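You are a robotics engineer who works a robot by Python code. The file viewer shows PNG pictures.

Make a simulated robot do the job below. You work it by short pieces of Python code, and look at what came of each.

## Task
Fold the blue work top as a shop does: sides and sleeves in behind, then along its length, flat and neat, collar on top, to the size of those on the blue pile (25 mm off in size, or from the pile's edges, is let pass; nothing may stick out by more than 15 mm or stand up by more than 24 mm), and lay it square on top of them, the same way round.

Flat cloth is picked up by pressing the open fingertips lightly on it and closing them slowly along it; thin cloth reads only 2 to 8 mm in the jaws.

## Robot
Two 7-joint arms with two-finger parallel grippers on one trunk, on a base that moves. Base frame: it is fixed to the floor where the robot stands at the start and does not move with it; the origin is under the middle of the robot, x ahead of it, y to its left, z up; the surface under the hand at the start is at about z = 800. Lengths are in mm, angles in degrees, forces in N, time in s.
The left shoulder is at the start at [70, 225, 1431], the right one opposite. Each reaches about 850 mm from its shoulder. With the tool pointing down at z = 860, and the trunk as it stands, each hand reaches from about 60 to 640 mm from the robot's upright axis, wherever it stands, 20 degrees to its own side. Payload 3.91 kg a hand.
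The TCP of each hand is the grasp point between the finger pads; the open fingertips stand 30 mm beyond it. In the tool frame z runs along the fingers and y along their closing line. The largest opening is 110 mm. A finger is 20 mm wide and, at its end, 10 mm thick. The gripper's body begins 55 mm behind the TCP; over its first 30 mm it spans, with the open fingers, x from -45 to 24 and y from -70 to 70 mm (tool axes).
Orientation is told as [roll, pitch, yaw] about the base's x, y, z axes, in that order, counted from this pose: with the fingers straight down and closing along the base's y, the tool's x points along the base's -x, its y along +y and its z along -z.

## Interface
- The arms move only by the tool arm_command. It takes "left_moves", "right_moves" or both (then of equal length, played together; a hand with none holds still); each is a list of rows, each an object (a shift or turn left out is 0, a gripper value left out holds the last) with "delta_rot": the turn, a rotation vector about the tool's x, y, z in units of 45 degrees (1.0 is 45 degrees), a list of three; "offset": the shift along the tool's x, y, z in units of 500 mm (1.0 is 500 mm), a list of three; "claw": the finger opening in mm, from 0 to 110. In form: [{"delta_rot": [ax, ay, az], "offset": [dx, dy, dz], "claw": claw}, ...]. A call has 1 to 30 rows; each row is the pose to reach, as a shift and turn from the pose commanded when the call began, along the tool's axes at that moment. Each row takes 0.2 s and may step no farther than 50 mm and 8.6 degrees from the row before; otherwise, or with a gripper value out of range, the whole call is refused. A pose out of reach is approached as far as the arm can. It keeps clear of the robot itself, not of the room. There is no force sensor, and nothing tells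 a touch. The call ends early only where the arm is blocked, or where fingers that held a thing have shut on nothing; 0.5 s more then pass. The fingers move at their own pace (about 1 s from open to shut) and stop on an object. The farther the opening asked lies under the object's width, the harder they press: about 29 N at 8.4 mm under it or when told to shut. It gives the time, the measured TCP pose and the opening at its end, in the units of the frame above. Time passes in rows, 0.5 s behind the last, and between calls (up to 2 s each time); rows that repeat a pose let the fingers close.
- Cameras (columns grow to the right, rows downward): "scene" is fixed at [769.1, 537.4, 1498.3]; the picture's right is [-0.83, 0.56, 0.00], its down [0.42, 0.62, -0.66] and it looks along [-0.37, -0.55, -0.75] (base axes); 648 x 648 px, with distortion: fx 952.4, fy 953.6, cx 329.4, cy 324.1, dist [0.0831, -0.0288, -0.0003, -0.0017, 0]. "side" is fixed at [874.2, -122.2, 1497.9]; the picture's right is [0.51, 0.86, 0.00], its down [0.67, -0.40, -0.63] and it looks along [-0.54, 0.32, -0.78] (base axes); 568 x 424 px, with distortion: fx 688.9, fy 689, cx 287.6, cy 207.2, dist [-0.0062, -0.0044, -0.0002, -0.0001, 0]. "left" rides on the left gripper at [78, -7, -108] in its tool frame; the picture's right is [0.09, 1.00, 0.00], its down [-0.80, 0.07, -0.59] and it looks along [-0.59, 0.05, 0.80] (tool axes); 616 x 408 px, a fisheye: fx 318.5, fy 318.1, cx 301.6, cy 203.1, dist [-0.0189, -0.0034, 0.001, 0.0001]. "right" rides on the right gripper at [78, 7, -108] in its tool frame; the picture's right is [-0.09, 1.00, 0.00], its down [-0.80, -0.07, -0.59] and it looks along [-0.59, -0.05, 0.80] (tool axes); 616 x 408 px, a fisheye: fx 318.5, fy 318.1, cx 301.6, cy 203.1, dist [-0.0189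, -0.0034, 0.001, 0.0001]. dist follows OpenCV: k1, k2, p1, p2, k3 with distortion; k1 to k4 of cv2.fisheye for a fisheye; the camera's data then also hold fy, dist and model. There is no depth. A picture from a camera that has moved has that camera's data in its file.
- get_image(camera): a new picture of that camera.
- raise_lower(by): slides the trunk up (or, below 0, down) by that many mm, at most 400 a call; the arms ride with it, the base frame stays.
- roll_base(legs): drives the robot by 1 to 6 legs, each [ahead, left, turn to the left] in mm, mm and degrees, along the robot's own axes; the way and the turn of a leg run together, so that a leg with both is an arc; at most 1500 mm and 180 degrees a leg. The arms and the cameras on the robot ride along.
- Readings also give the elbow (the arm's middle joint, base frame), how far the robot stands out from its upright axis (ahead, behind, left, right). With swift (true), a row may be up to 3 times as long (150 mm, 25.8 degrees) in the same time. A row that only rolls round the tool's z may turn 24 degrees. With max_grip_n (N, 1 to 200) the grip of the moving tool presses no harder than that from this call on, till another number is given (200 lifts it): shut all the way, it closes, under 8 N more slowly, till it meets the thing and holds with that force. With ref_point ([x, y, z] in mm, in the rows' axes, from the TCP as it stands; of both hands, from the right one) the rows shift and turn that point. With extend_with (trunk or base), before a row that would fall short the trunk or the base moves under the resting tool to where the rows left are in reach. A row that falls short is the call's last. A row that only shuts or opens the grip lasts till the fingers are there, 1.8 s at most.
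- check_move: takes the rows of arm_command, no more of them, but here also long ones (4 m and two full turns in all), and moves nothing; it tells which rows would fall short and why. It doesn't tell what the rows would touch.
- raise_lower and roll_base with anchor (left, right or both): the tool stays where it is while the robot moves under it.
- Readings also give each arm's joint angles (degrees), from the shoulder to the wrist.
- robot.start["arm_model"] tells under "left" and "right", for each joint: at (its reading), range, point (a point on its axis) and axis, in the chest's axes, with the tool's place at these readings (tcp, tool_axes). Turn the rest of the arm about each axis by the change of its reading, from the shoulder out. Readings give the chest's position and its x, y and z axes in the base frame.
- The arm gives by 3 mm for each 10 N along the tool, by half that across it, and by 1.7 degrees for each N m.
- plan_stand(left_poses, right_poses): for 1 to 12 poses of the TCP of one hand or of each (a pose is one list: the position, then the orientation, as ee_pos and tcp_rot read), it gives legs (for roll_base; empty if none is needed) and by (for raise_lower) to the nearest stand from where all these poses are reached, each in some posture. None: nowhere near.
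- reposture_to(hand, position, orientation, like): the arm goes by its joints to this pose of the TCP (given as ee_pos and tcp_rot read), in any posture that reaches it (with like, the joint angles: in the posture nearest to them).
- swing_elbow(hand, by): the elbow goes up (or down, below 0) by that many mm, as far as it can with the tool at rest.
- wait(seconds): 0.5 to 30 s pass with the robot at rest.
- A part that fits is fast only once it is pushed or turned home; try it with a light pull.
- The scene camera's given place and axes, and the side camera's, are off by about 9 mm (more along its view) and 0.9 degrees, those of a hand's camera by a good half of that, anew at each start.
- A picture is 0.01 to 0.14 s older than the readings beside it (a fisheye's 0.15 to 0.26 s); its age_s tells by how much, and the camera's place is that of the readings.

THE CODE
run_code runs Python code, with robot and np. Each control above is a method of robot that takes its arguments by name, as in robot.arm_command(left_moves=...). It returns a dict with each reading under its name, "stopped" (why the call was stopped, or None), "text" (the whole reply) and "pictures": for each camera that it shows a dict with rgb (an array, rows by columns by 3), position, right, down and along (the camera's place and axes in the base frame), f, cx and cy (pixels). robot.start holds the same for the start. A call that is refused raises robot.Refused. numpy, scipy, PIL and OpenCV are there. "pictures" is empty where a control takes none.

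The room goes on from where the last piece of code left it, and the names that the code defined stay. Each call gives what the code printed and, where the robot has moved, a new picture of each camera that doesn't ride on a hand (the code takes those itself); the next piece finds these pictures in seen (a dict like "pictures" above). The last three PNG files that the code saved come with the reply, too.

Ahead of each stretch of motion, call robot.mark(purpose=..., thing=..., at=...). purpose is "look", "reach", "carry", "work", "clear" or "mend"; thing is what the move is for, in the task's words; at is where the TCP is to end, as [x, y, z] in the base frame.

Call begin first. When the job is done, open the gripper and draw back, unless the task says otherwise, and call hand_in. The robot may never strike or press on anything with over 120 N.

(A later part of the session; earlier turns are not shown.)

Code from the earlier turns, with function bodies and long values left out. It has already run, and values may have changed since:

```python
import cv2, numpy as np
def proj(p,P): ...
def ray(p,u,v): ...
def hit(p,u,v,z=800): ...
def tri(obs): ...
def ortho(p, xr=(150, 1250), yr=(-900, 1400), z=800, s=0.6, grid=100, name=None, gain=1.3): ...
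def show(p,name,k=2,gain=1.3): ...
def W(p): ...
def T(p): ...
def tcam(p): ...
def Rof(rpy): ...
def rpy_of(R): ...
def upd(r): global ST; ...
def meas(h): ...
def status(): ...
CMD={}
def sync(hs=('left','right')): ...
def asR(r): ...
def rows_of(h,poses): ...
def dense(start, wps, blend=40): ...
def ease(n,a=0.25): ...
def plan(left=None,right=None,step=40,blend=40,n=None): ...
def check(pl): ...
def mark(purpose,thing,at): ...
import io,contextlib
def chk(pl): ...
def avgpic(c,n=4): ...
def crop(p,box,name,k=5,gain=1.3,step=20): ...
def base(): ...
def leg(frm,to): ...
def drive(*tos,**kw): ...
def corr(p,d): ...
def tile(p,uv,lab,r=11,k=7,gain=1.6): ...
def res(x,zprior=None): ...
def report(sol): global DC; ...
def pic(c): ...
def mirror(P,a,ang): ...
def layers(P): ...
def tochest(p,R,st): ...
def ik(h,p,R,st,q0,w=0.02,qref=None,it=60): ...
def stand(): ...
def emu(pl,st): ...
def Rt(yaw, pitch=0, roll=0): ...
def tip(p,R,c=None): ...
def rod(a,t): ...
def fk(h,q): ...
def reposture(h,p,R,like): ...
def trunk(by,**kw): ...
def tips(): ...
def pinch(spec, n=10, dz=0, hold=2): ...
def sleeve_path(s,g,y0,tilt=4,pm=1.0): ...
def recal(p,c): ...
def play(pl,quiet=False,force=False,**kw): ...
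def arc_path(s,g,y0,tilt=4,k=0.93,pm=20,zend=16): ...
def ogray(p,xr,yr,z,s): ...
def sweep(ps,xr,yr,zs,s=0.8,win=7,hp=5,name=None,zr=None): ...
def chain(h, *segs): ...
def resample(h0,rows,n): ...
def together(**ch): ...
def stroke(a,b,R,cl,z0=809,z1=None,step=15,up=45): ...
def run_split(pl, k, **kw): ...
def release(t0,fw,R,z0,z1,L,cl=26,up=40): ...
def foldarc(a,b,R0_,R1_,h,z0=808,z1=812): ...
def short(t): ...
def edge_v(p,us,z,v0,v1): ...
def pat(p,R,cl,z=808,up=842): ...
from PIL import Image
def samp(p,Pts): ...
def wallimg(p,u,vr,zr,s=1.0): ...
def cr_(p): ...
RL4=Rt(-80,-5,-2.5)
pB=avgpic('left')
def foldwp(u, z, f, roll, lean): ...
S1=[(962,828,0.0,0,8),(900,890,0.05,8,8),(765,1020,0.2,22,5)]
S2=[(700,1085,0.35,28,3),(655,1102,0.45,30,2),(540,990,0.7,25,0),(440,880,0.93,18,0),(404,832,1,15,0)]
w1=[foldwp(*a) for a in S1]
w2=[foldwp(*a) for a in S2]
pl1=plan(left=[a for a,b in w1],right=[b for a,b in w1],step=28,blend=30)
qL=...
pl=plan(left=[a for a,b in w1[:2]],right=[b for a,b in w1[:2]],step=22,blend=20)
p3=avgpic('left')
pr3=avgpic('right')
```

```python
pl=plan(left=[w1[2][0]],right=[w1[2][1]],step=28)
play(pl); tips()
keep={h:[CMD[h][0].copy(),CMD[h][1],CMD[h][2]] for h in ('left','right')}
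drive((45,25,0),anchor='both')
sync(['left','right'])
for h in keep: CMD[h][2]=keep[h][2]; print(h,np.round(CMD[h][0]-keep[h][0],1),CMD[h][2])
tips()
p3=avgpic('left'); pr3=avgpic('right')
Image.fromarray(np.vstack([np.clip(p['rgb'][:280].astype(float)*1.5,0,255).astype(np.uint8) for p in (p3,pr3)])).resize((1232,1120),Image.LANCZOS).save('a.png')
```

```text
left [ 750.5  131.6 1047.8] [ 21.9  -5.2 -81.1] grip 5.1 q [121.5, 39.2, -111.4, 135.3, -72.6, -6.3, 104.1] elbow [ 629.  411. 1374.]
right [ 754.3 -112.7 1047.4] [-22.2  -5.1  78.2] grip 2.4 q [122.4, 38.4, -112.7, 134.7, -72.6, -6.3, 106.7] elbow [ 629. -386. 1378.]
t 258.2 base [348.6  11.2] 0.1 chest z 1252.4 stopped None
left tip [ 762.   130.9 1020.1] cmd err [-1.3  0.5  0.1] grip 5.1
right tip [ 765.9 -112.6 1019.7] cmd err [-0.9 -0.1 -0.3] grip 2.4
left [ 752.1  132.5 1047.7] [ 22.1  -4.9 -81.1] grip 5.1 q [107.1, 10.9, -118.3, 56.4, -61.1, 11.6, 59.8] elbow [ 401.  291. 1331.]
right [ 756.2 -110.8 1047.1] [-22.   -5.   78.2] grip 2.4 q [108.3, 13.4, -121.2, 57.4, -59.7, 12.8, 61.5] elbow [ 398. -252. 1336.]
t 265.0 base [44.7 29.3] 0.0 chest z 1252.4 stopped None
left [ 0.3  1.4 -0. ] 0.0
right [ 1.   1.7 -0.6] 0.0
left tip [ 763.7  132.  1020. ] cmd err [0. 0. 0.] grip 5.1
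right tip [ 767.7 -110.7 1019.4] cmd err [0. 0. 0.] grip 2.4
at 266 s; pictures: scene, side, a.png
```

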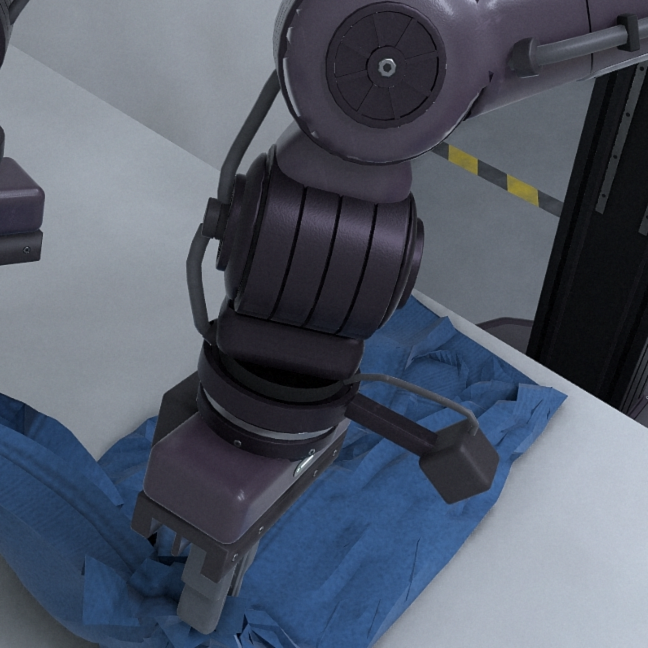

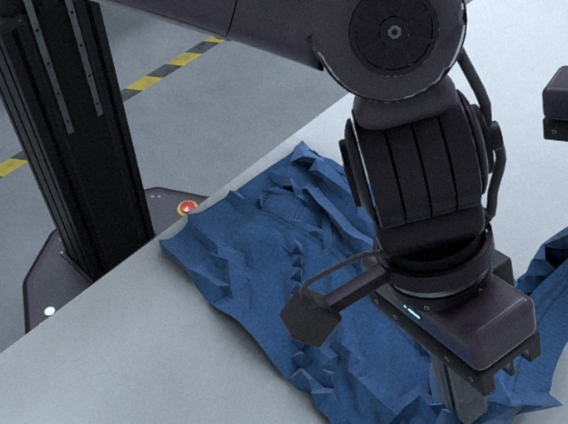

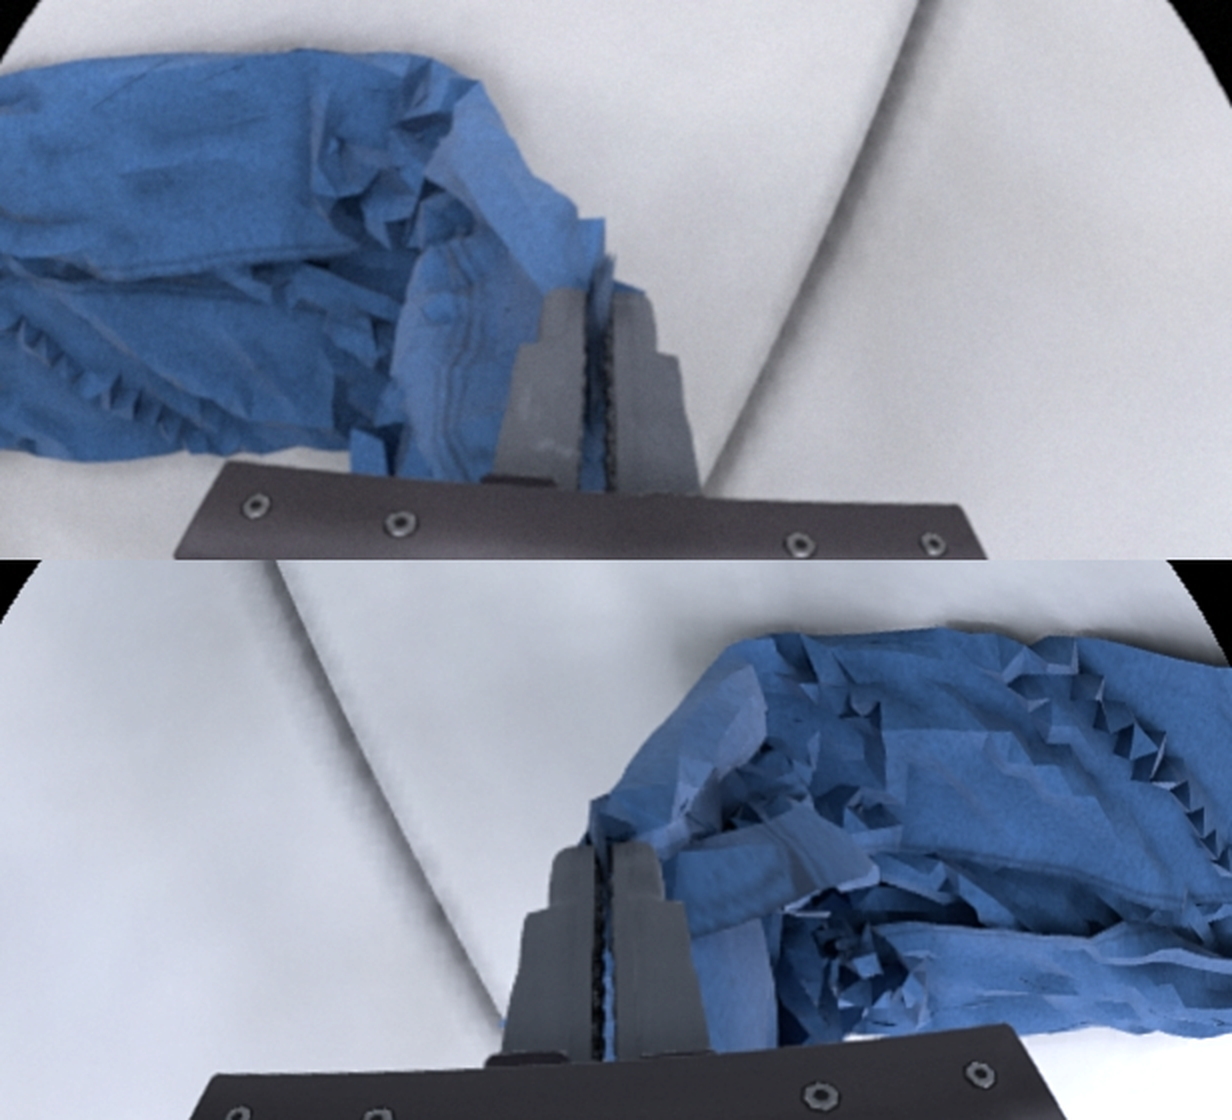

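```python
mark('work','length fold of the blue work top',(408,148,861))
pl=plan(left=[a for a,b in w2[:3]],right=[b for a,b in w2[:3]],step=26,blend=40)
print(chk(pl))
play(pl); tips()
p3=avgpic('left'); pr3=avgpic('right')
Image.fromarray(np.vstack([np.clip(p['rgb'][:280].astype(float)*1.5,0,255).astype(np.uint8) for p in (p3,pr3)])).resize((1232,1120),Image.LANCZOS).save('a.png')
```

```text
every row is in reach
left [ 532.9  140.3 1017.6] [ 25.    0.  -84.3] grip 5.1 q [114.5, 31.5, -115.2, 117.2, -69.6, -12.2, 89.1] elbow [ 359.  393. 1355.]
right [ 520.  -100.  1017.2] [-25.1   0.   82.9] grip 2.4 q [117.0, 32.8, -117.7, 120.8, -69.0, -12.2, 92.1] elbow [ 351. -347. 1363.]
t 269.3 base [44.8 29.3] 0.0 chest z 1252.6 stopped None
left tip [545.5 141.5 990.4] cmd err [-1.1 -0.2  0.4] grip 5.1
right tip [ 532.7 -101.6  990. ] cmd err [-0.8 -0.3  0. ] grip 2.4
at 270 s; pictures: scene, side, a.png
```

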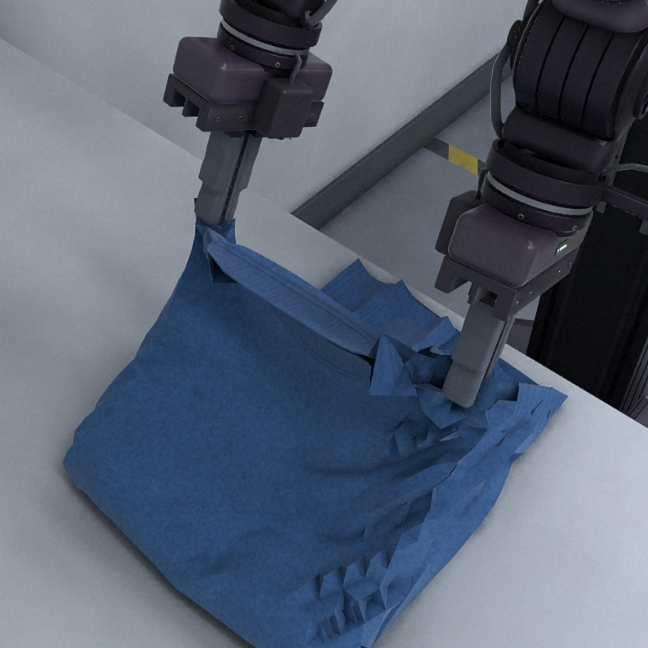

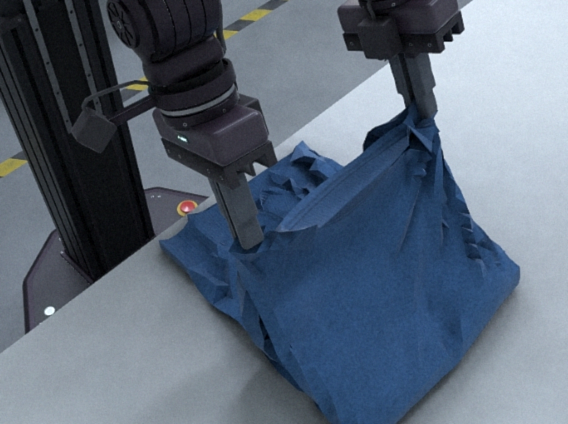

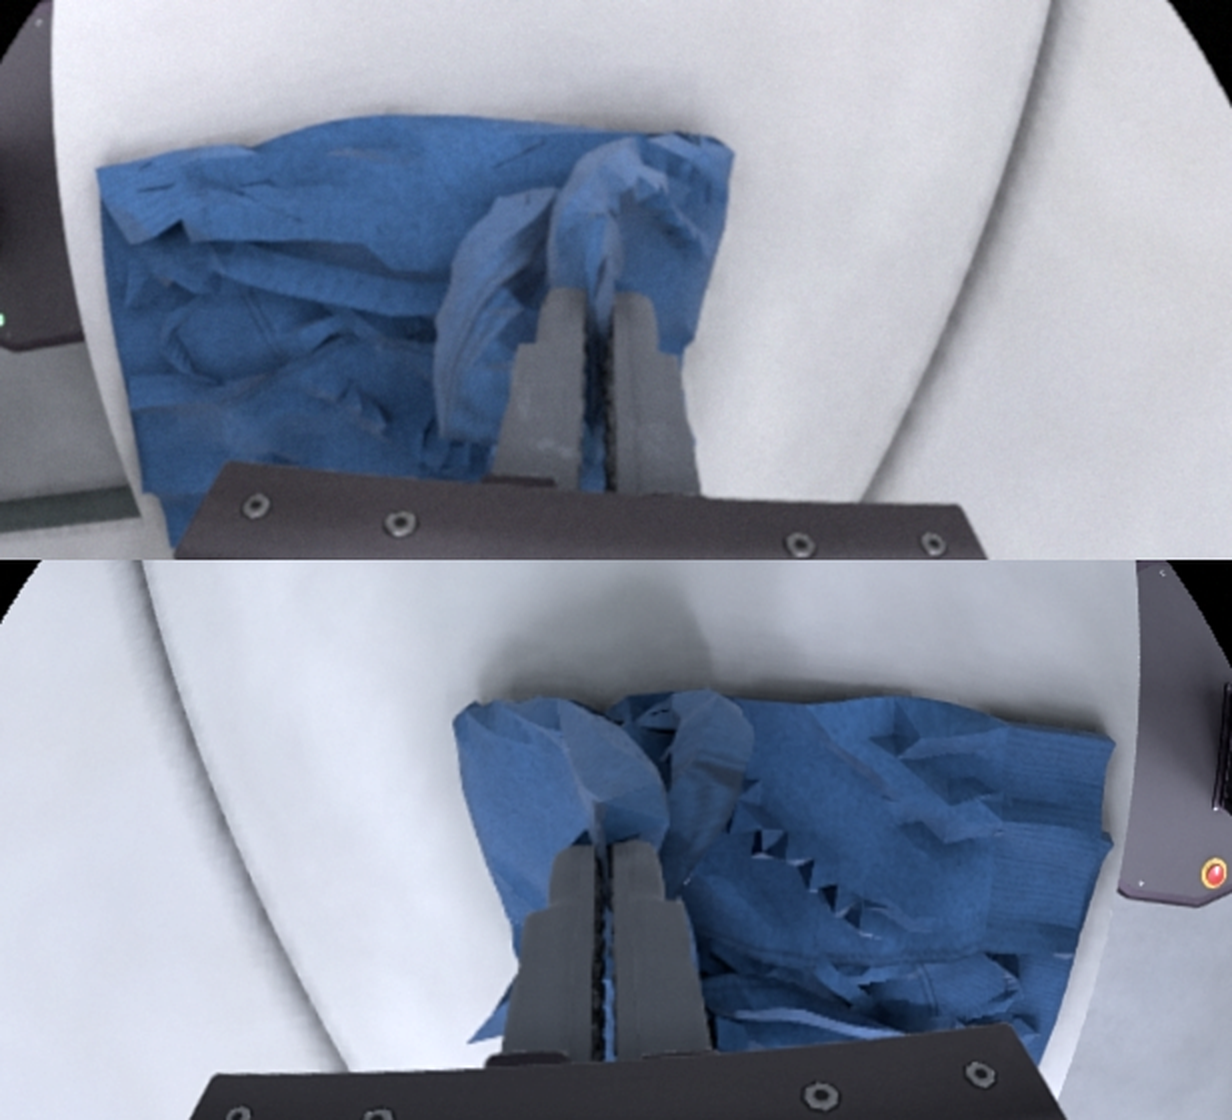

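```python
ps2=avgpic('scene'); pd2=avgpic('side')
crop(pd2,(150,90,540,424),'a.png',3,1.7)
crop(pr3,(200,40,440,260),'b.png',4.5,1.7)
crop(p3,(180,40,420,260),'c.png',4.5,1.7)
print(hit(pr3,352,66,830),hit(pr3,352,66,860),hit(pr3,376,88,860),hit(pr3,376,88,890))
print(hit(ps2,65,462,815),hit(ps2,180,590,815),hit(pd2,520,275,815),hit(pd2,420,398,815))
```

```text
[ 553.11352911 -114.53123281  830.        ] [ 543.13682677 -120.15214563  860.        ] [ 525.37424183 -100.01192826  860.        ] [ 517.51194342 -108.03027114  890.        ]
[ 694.92294106 -127.84683793  815.        ] [711.04863306  26.61253578 815.        ] [701.00053281 170.08463833 815.        ] [708.27728002 -33.74049171 815.        ]
at 270 s; pictures: a.png, b.png, c.png
```

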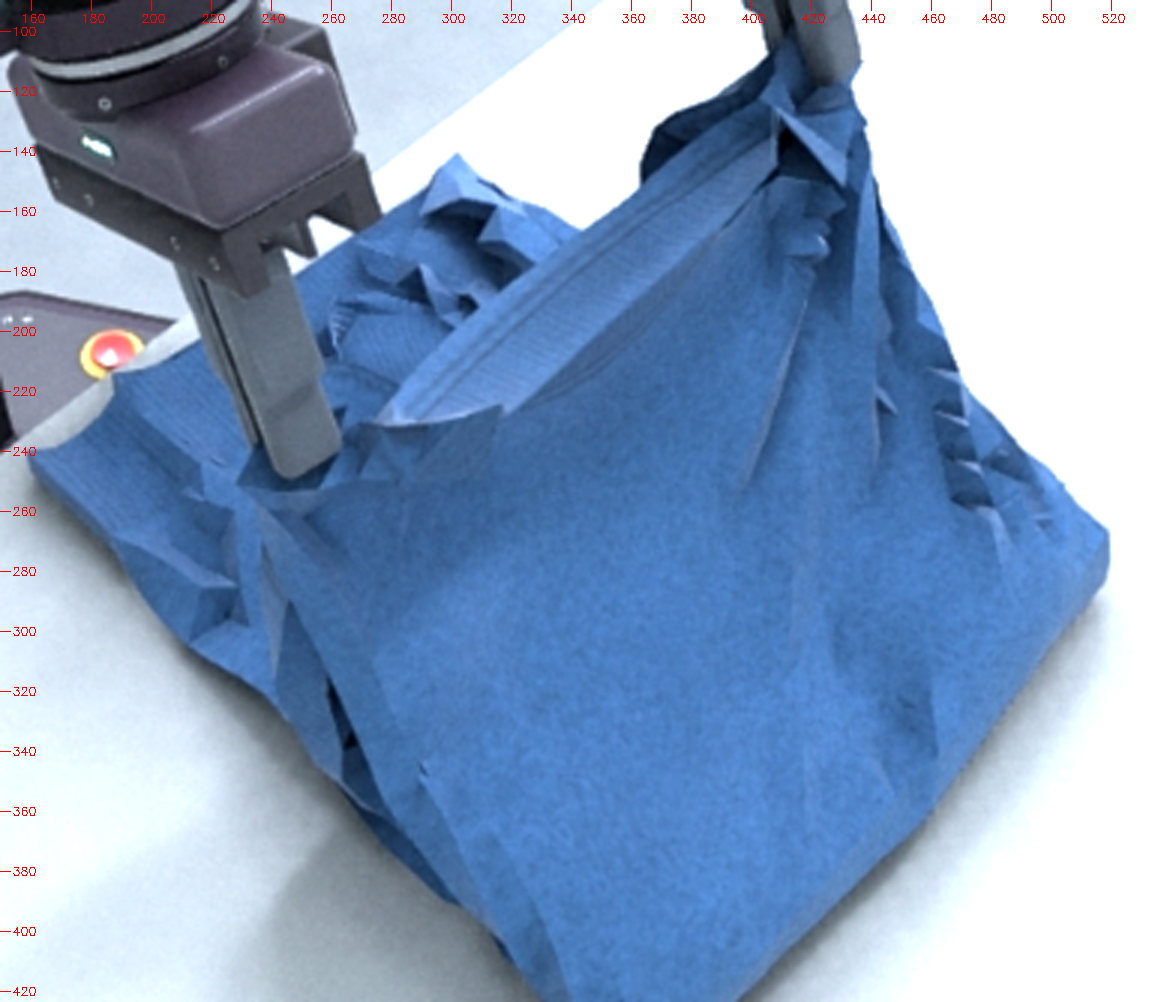

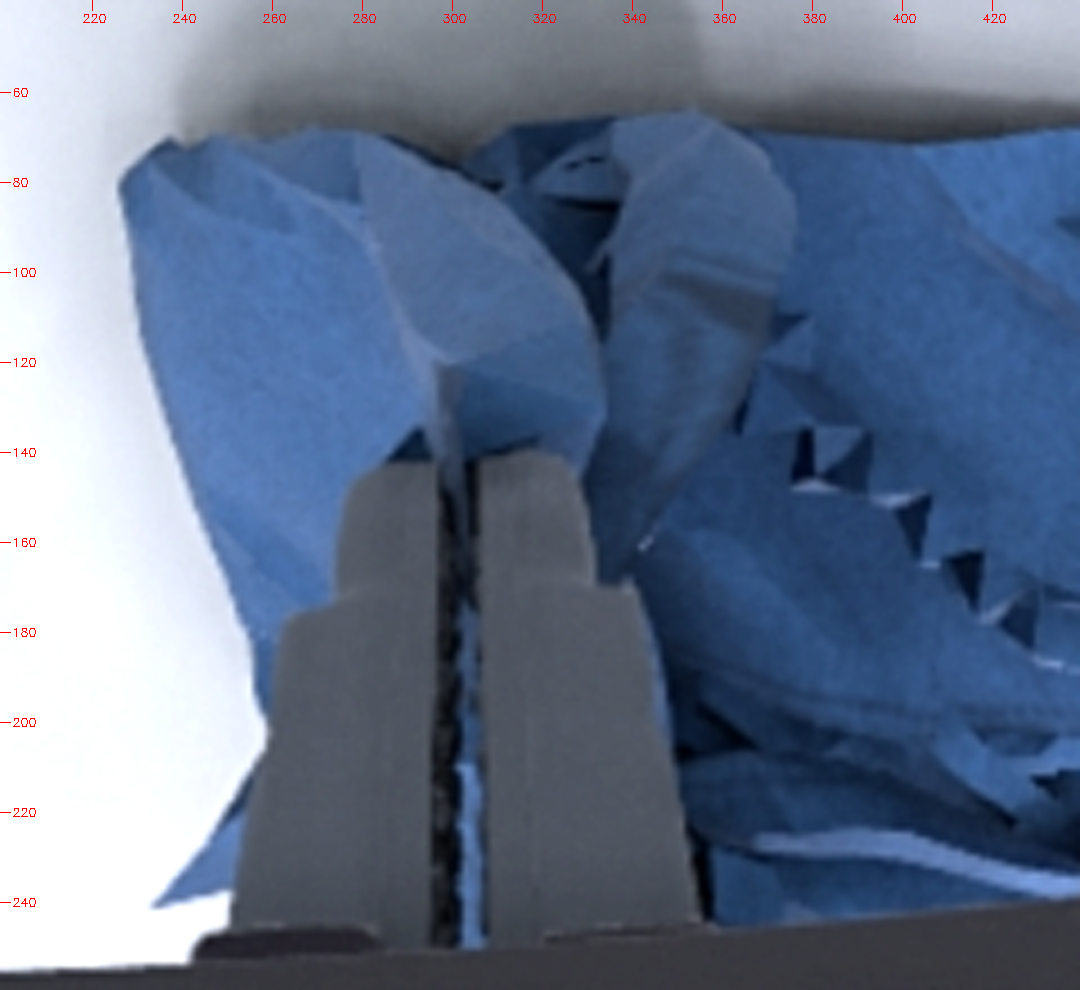

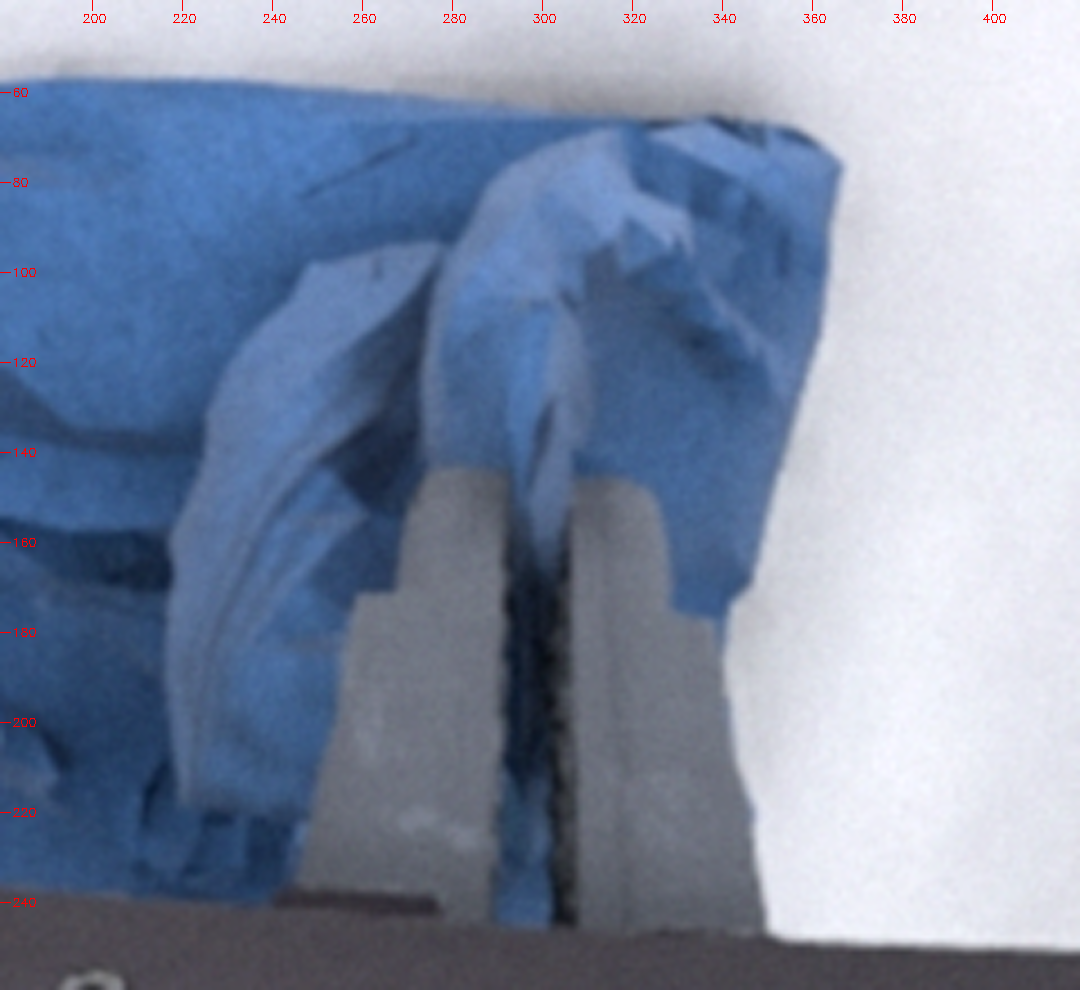

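```python
Lw=[tip((490,146,930),Rt(-85,0,21)),tip((445,148,872),Rt(-86,0,18)),tip((419,149,842),Rt(-86,0,15))]
Rw=[tip((474,-72,930),Rt(85,0,-21)),tip((424,-72,868),Rt(86,0,-18)),tip((395,-95,838),Rt(86,0,-15))]
pl=plan(left=Lw,right=Rw,step=18,blend=25)
print(chk(pl))
play(pl); tips()
p3=avgpic('left'); pr3=avgpic('right'); ps2=avgpic('scene'); pd2=avgpic('side')
Image.fromarray(np.vstack([np.clip(p['rgb'][:280].astype(float)*1.5,0,255).astype(np.uint8) for p in (p3,pr3)])).resize((1232,1120),Image.LANCZOS).save('a.png')
ims=[ortho(p,(330,760),(-170,220),825,1.9,50,None,1.6) for p in (ps2,pd2)]
Image.fromarray(np.hstack(ims)).save('b.png')
r=sweep([ps2,pd2],(350,720),(-140,190),np.arange(798,890,1.0),s=2.6,win=9,hp=7,name='c.png')
```

```text
every row is in reach
left [410.2 148.1 871.1] [ 15.1   0.1 -86.1] grip 5.4 q [97.4, 30.4, -126.1, 124.9, -60.2, -27.7, 93.2] elbow [ 381.  389. 1276.]
right [386.9 -94.5 867.1] [-15.2  -0.2  86. ] grip 2.4 q [97.5, 28.3, -128.3, 128.0, -59.6, -30.3, 97.8] elbow [ 385. -328. 1277.]
t 273.2 base [44.8 29.3] 0.0 chest z 1253.1 stopped None
left tip [418.  148.7 842.1] cmd err [-1.1 -0.4  0.1] grip 5.4
right tip [394.8 -94.9 838.1] cmd err [-0.3 -0.   0.1] grip 2.4
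at 274 s; pictures: scene, side, a.png, b.png, c.png
```

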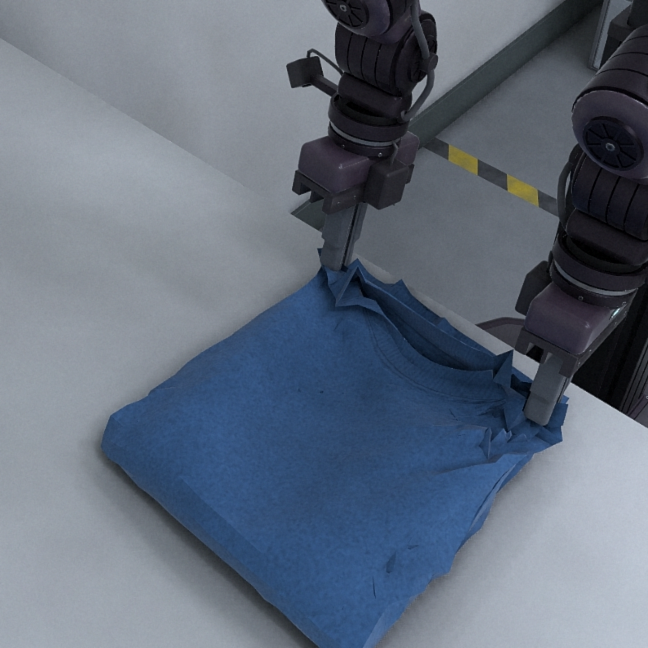

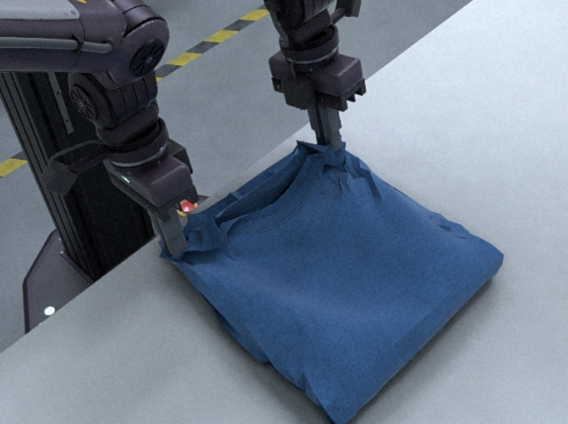

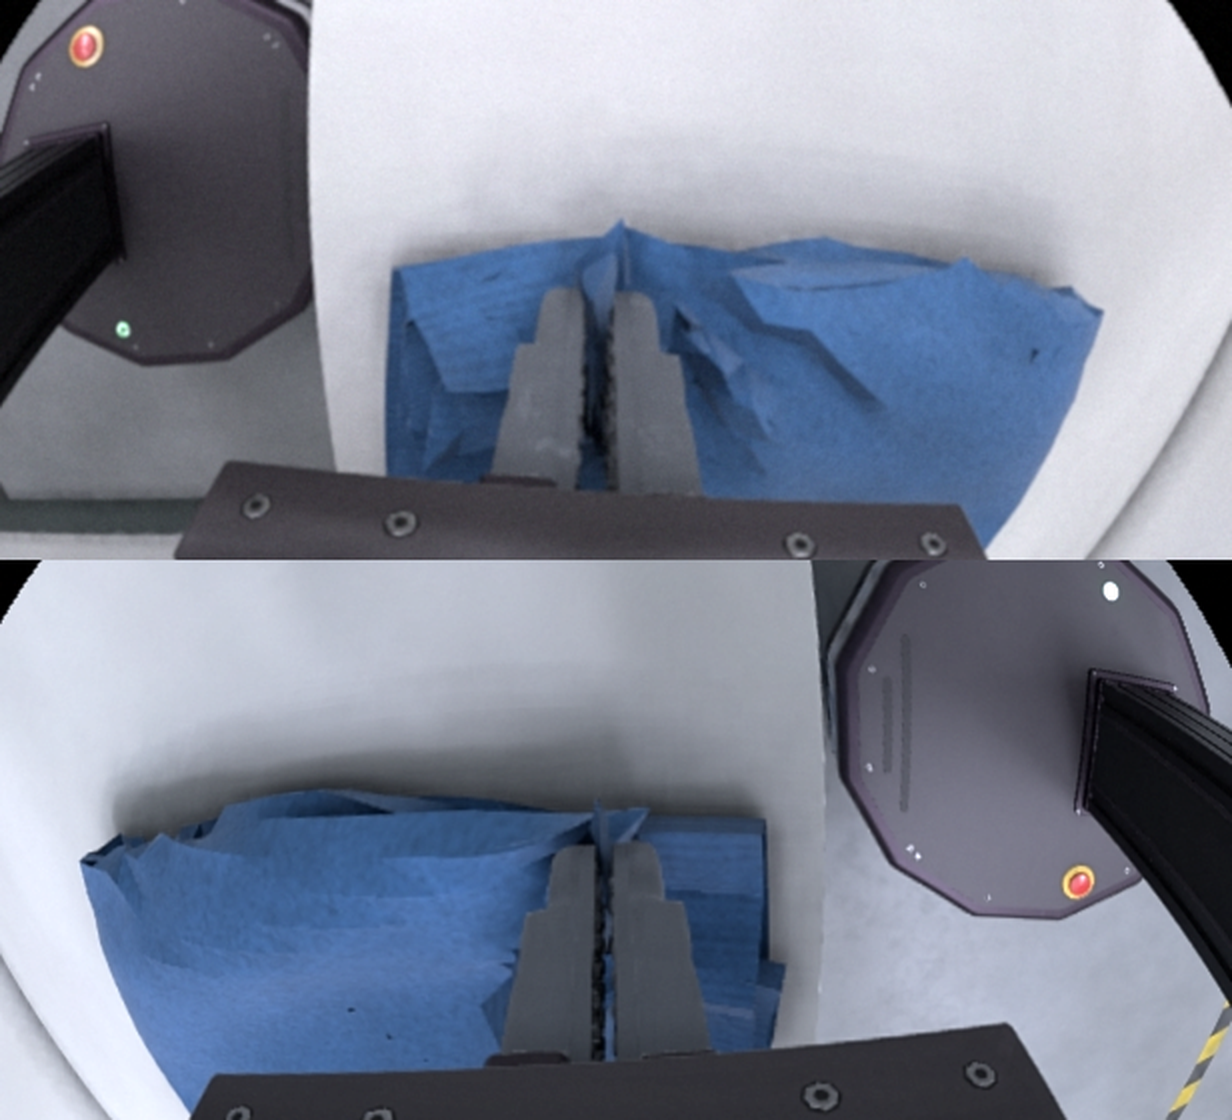

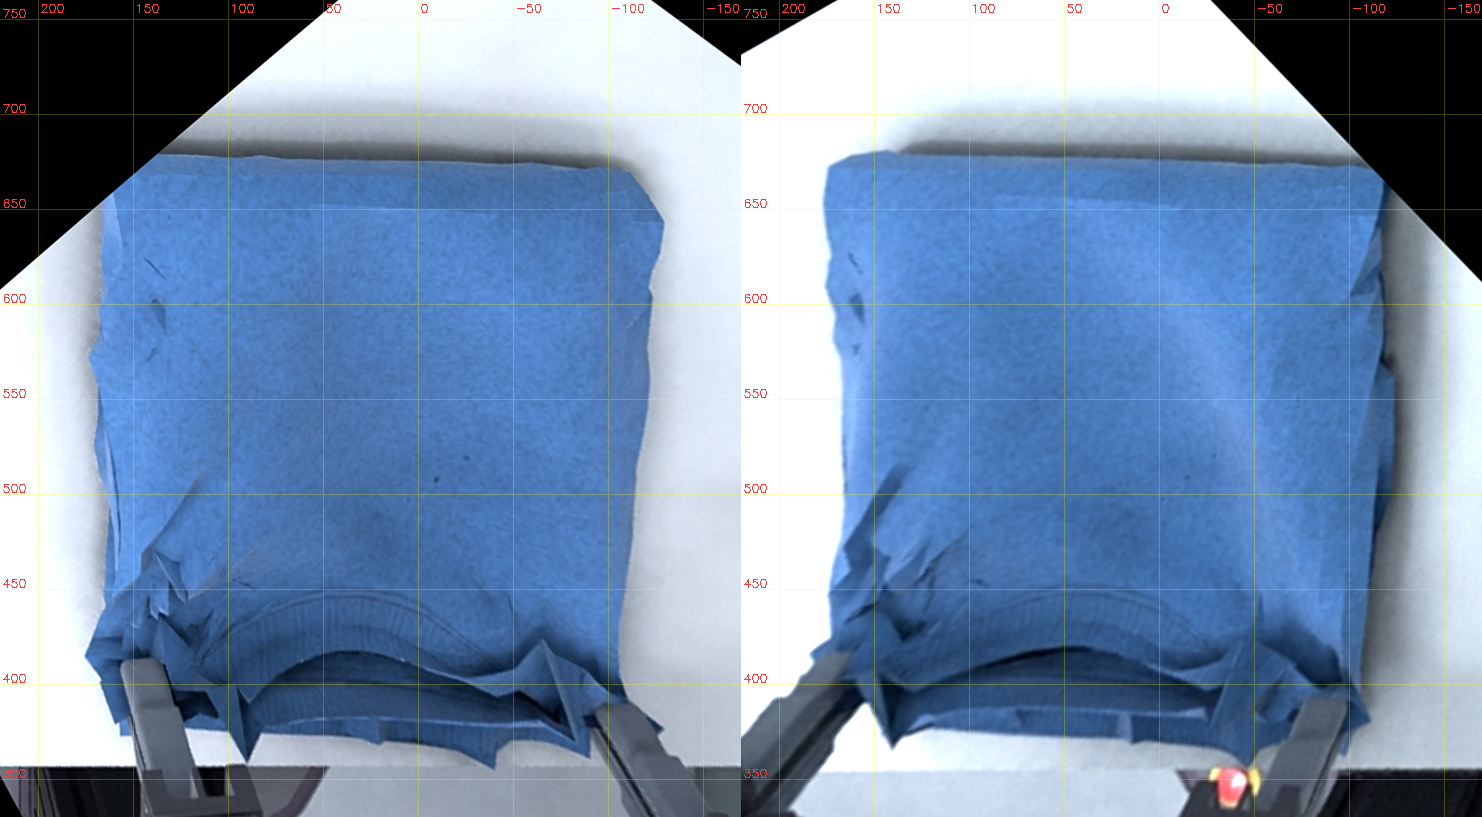

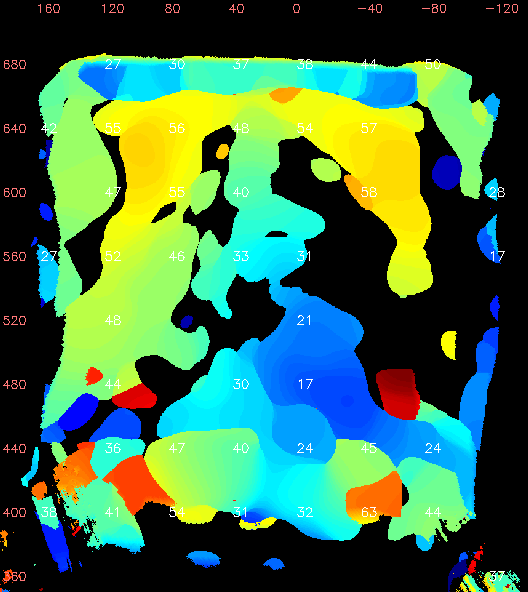

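```python
mark('clear','length fold of the blue work top',(380,200,930))
Rl=Rt(-86,0,15); Rr_=Rt(86,0,-15)
L=chain('left',('go',[tip((416,149,829),Rl,0)],6),('go',[tip((413,149,828),Rl,12),tip((407,149,829),Rl,24)],2.5),('go',[tip((372,150,827),Rl,24),tip((360,165,870),Rl,30),tip((380,260,930),Rt(-86,0,8),40)],16,20))
Rr=chain('right',('go',[tip((393,-95,822),Rr_,0)],6),('go',[tip((390,-95,821),Rr_,12),tip((384,-95,822),Rr_,24)],2.5),('go',[tip((358,-96,821),Rr_,24),tip((352,-112,866),Rr_,30),tip((380,-215,930),Rt(86,0,-8),40)],16,20))
pl=together(left=L,right=Rr)
print(chk(pl))
play(pl); tips()
ps2=avgpic('scene'); pd2=avgpic('side')
ims=[ortho(p,(330,720),(-160,210),825,2.1,50,None,1.6) for p in (ps2,pd2)]
Image.fromarray(np.hstack(ims)).save('b.png')
r=sweep([ps2,pd2],(350,720),(-140,190),np.arange(798,890,1.0),s=2.6,win=11,hp=7,name='c.png')
crop(ps2,(260,220,600,520),'a.png',3.6,1.6)
```

```text
every row is in reach
left [374.9 259.9 960. ] [  8.4  -0.1 -86.1] grip 39.5 q [115.5, 65.5, -125.9, 140.6, -71.9, -11.1, 75.0] elbow [ 244.  517. 1303.]
right [ 374.7 -214.5  959.5] [-8.2  0.2 86.2] grip 38.1 q [112.9, 67.7, -123.1, 140.4, -73.7, -11.5, 73.3] elbow [ 237. -470. 1294.]
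t 279.2 base [44.8 29.3] 0.0 chest z 1253.1 stopped None
left tip [379.3 260.2 930.3] cmd err [-0.9  0.2  0.3] grip 39.5
right tip [ 378.9 -214.9  929.8] cmd err [-1.2  0.2 -0.2] grip 38.1
at 279 s; pictures: scene, side, b.png, c.png, a.png
```

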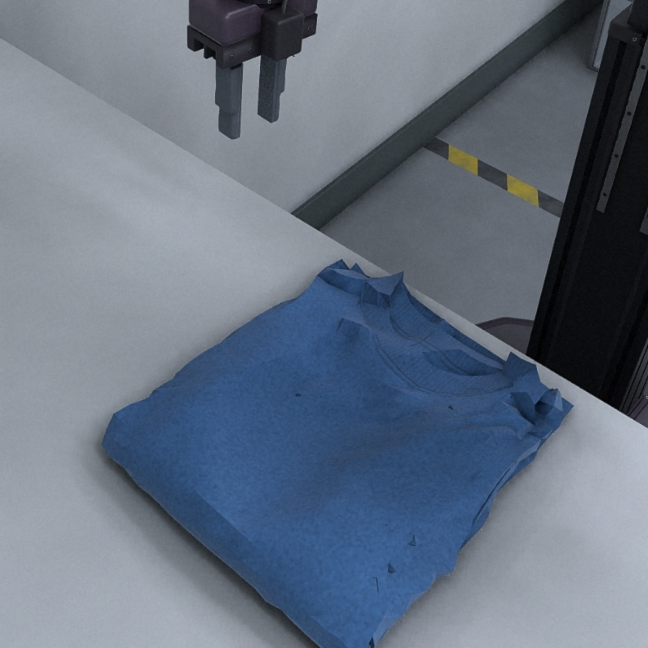

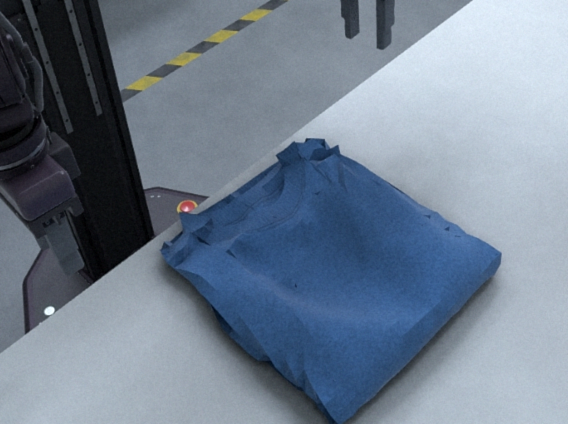

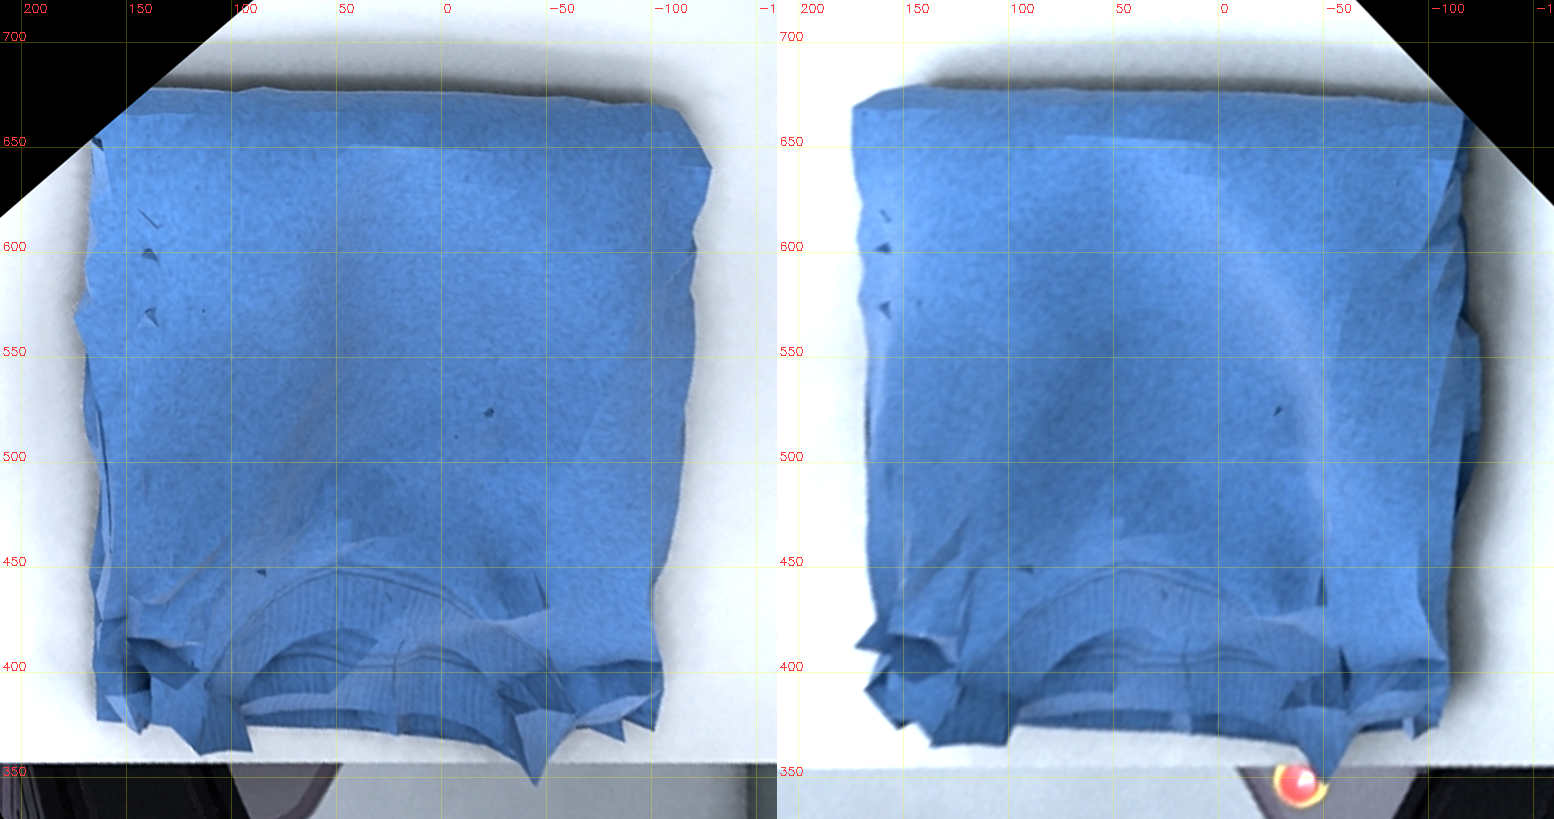

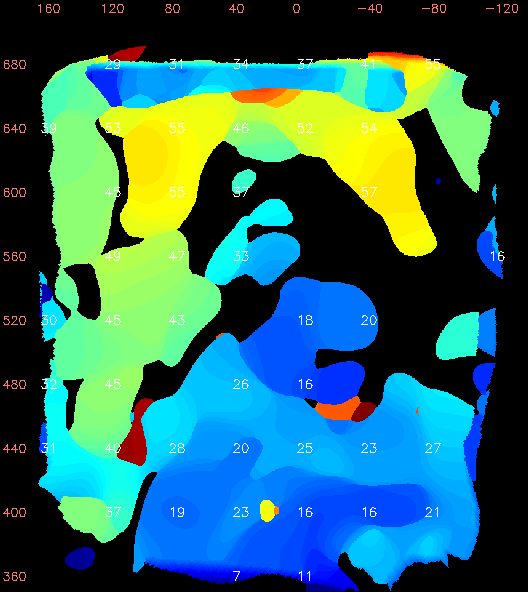

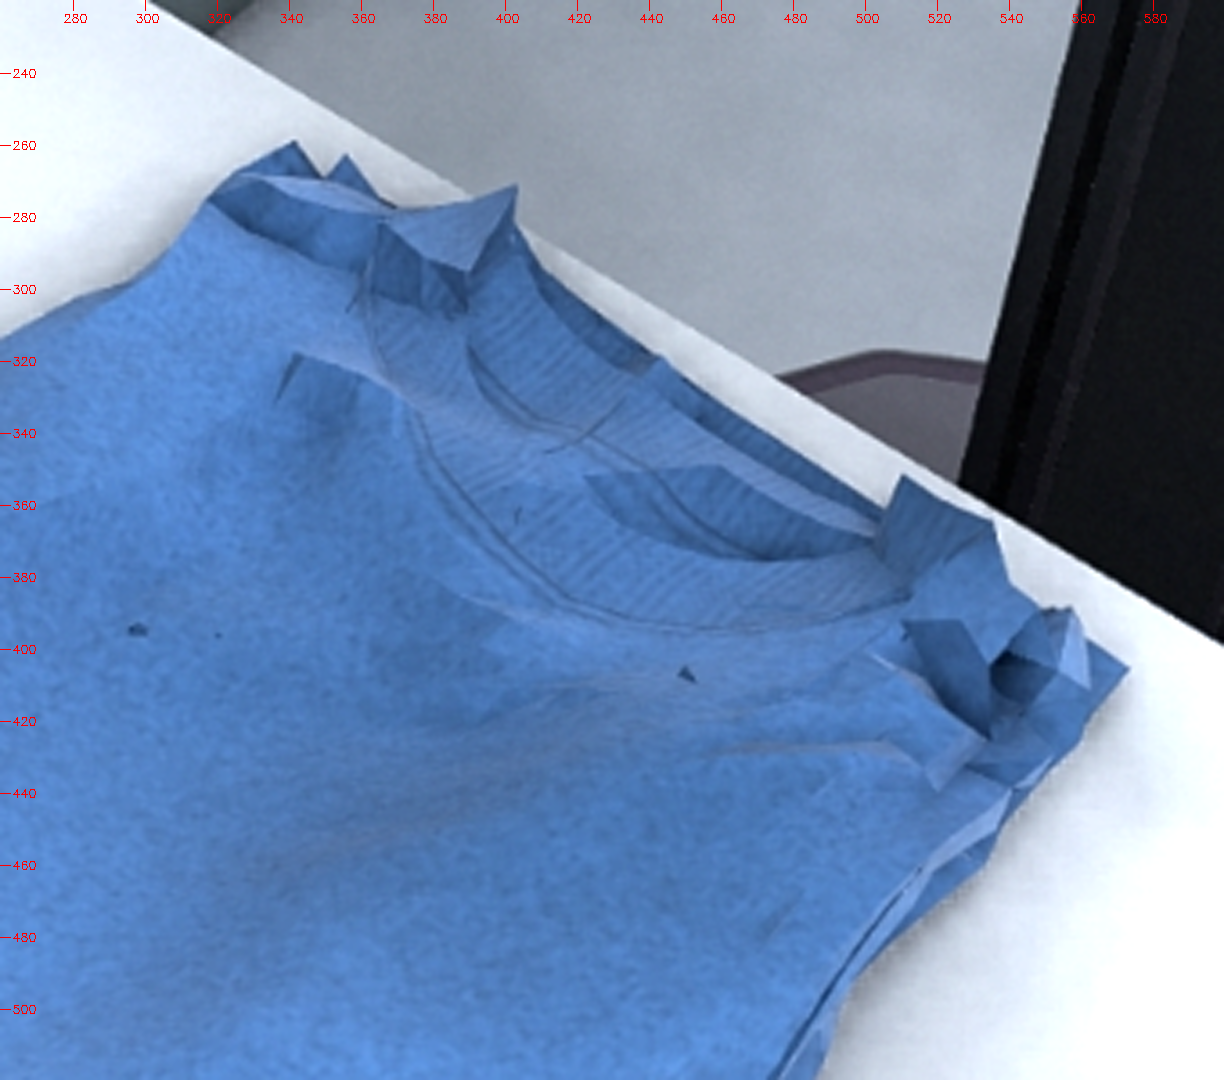

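```python
def hmap(ps_,pd_,name=None,xr=(350,720),yr=(-140,190)):
    with contextlib.redirect_stdout(io.StringIO()):
        return sweep([ps_,pd_],xr,yr,np.arange(798,880,1.0),s=2.6,win=11,hp=7,name=name)
H0=hmap(ps2,pd2); print([getattr(x,'shape',None) for x in H0])
mark('work','fold of the blue work top, pressed flat',(615,95,850))
Rl=Rt(-90,-8,0); Rr_=Rt(90,-8,0)
L=chain('left',('go',[tip((560,130,900),Rl,40),tip((615,95,870),Rl,40)],35,30),('go',[tip((615,95,817),Rl,40)],10),('go',[tip((615,95,875),Rl,40),tip((520,250,930),Rl,40)],35,25))
Rr=chain('right',('go',[tip((560,-90,900),Rr_,40),tip((610,-55,870),Rr_,40)],35,30),('go',[tip((610,-55,817),Rr_,40)],10),('go',[tip((610,-55,875),Rr_,40),tip((480,-230,930),Rr_,40)],35,25))
pl=together(left=L,right=Rr)
print(chk(pl))
zs=[w[0][2] for w in pl['left']]; k=int(np.argmin(zs)); print(k,len(zs))
play({h:pl[h][:k+1] for h in pl}); tips()
pP=avgpic('scene'); 
play({h:pl[h][k+1:] for h in pl}); tips()
ps2=avgpic('scene'); pd2=avgpic('side')
H1=hmap(ps2,pd2,'c.png')
show(pP,'a.png',1.5,1.5)
```

```text
[(962, 858), (962, 858)]
every row is in reach
17 28
left [614.3  98.7 850.5] [  0.4  -8.2 -90. ] grip 39.5 q [90.9, 13.1, -122.5, 66.3, -52.7, 17.1, 58.5] elbow [ 410.  302. 1247.]
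right [609.9 -59.2 850.3] [-0.5 -8.2 89.9] grip 38.0 q [90.4, 16.0, -120.8, 68.6, -53.8, 15.1, 57.1] elbow [ 407. -265. 1245.]
t 283.2 base [44.8 29.3] 0.0 chest z 1252.7 stopped None
left tip [614.5  94.4 820.8] cmd err [-0.7 -0.5  3.8] grip 39.5
right tip [610.1 -54.9 820.6] cmd err [-0.1  0.   3.6] grip 38.0
left [519.2 254.1 959.3] [  0.1  -8.2 -90. ] grip 39.5 q [111.0, 50.5, -123.5, 104.9, -63.5, 13.1, 53.2] elbow [ 308.  472. 1315.]
right [ 479.1 -234.6  959.2] [-0.2 -8.2 89.8] grip 38.1 q [112.4, 61.2, -123.5, 112.9, -66.8, 9.5, 50.3] elbow [ 265. -454. 1303.]
t 286.6 base [44.8 29.3] 0.0 chest z 1252.6 stopped None
left tip [519.2 249.8 929.6] cmd err [-0.8 -0.1 -0.4] grip 39.5
right tip [ 479.2 -230.3  929.5] cmd err [-0.9 -0.4 -0.5] grip 38.1
at 287 s; pictures: scene, side, c.png, a.png
```

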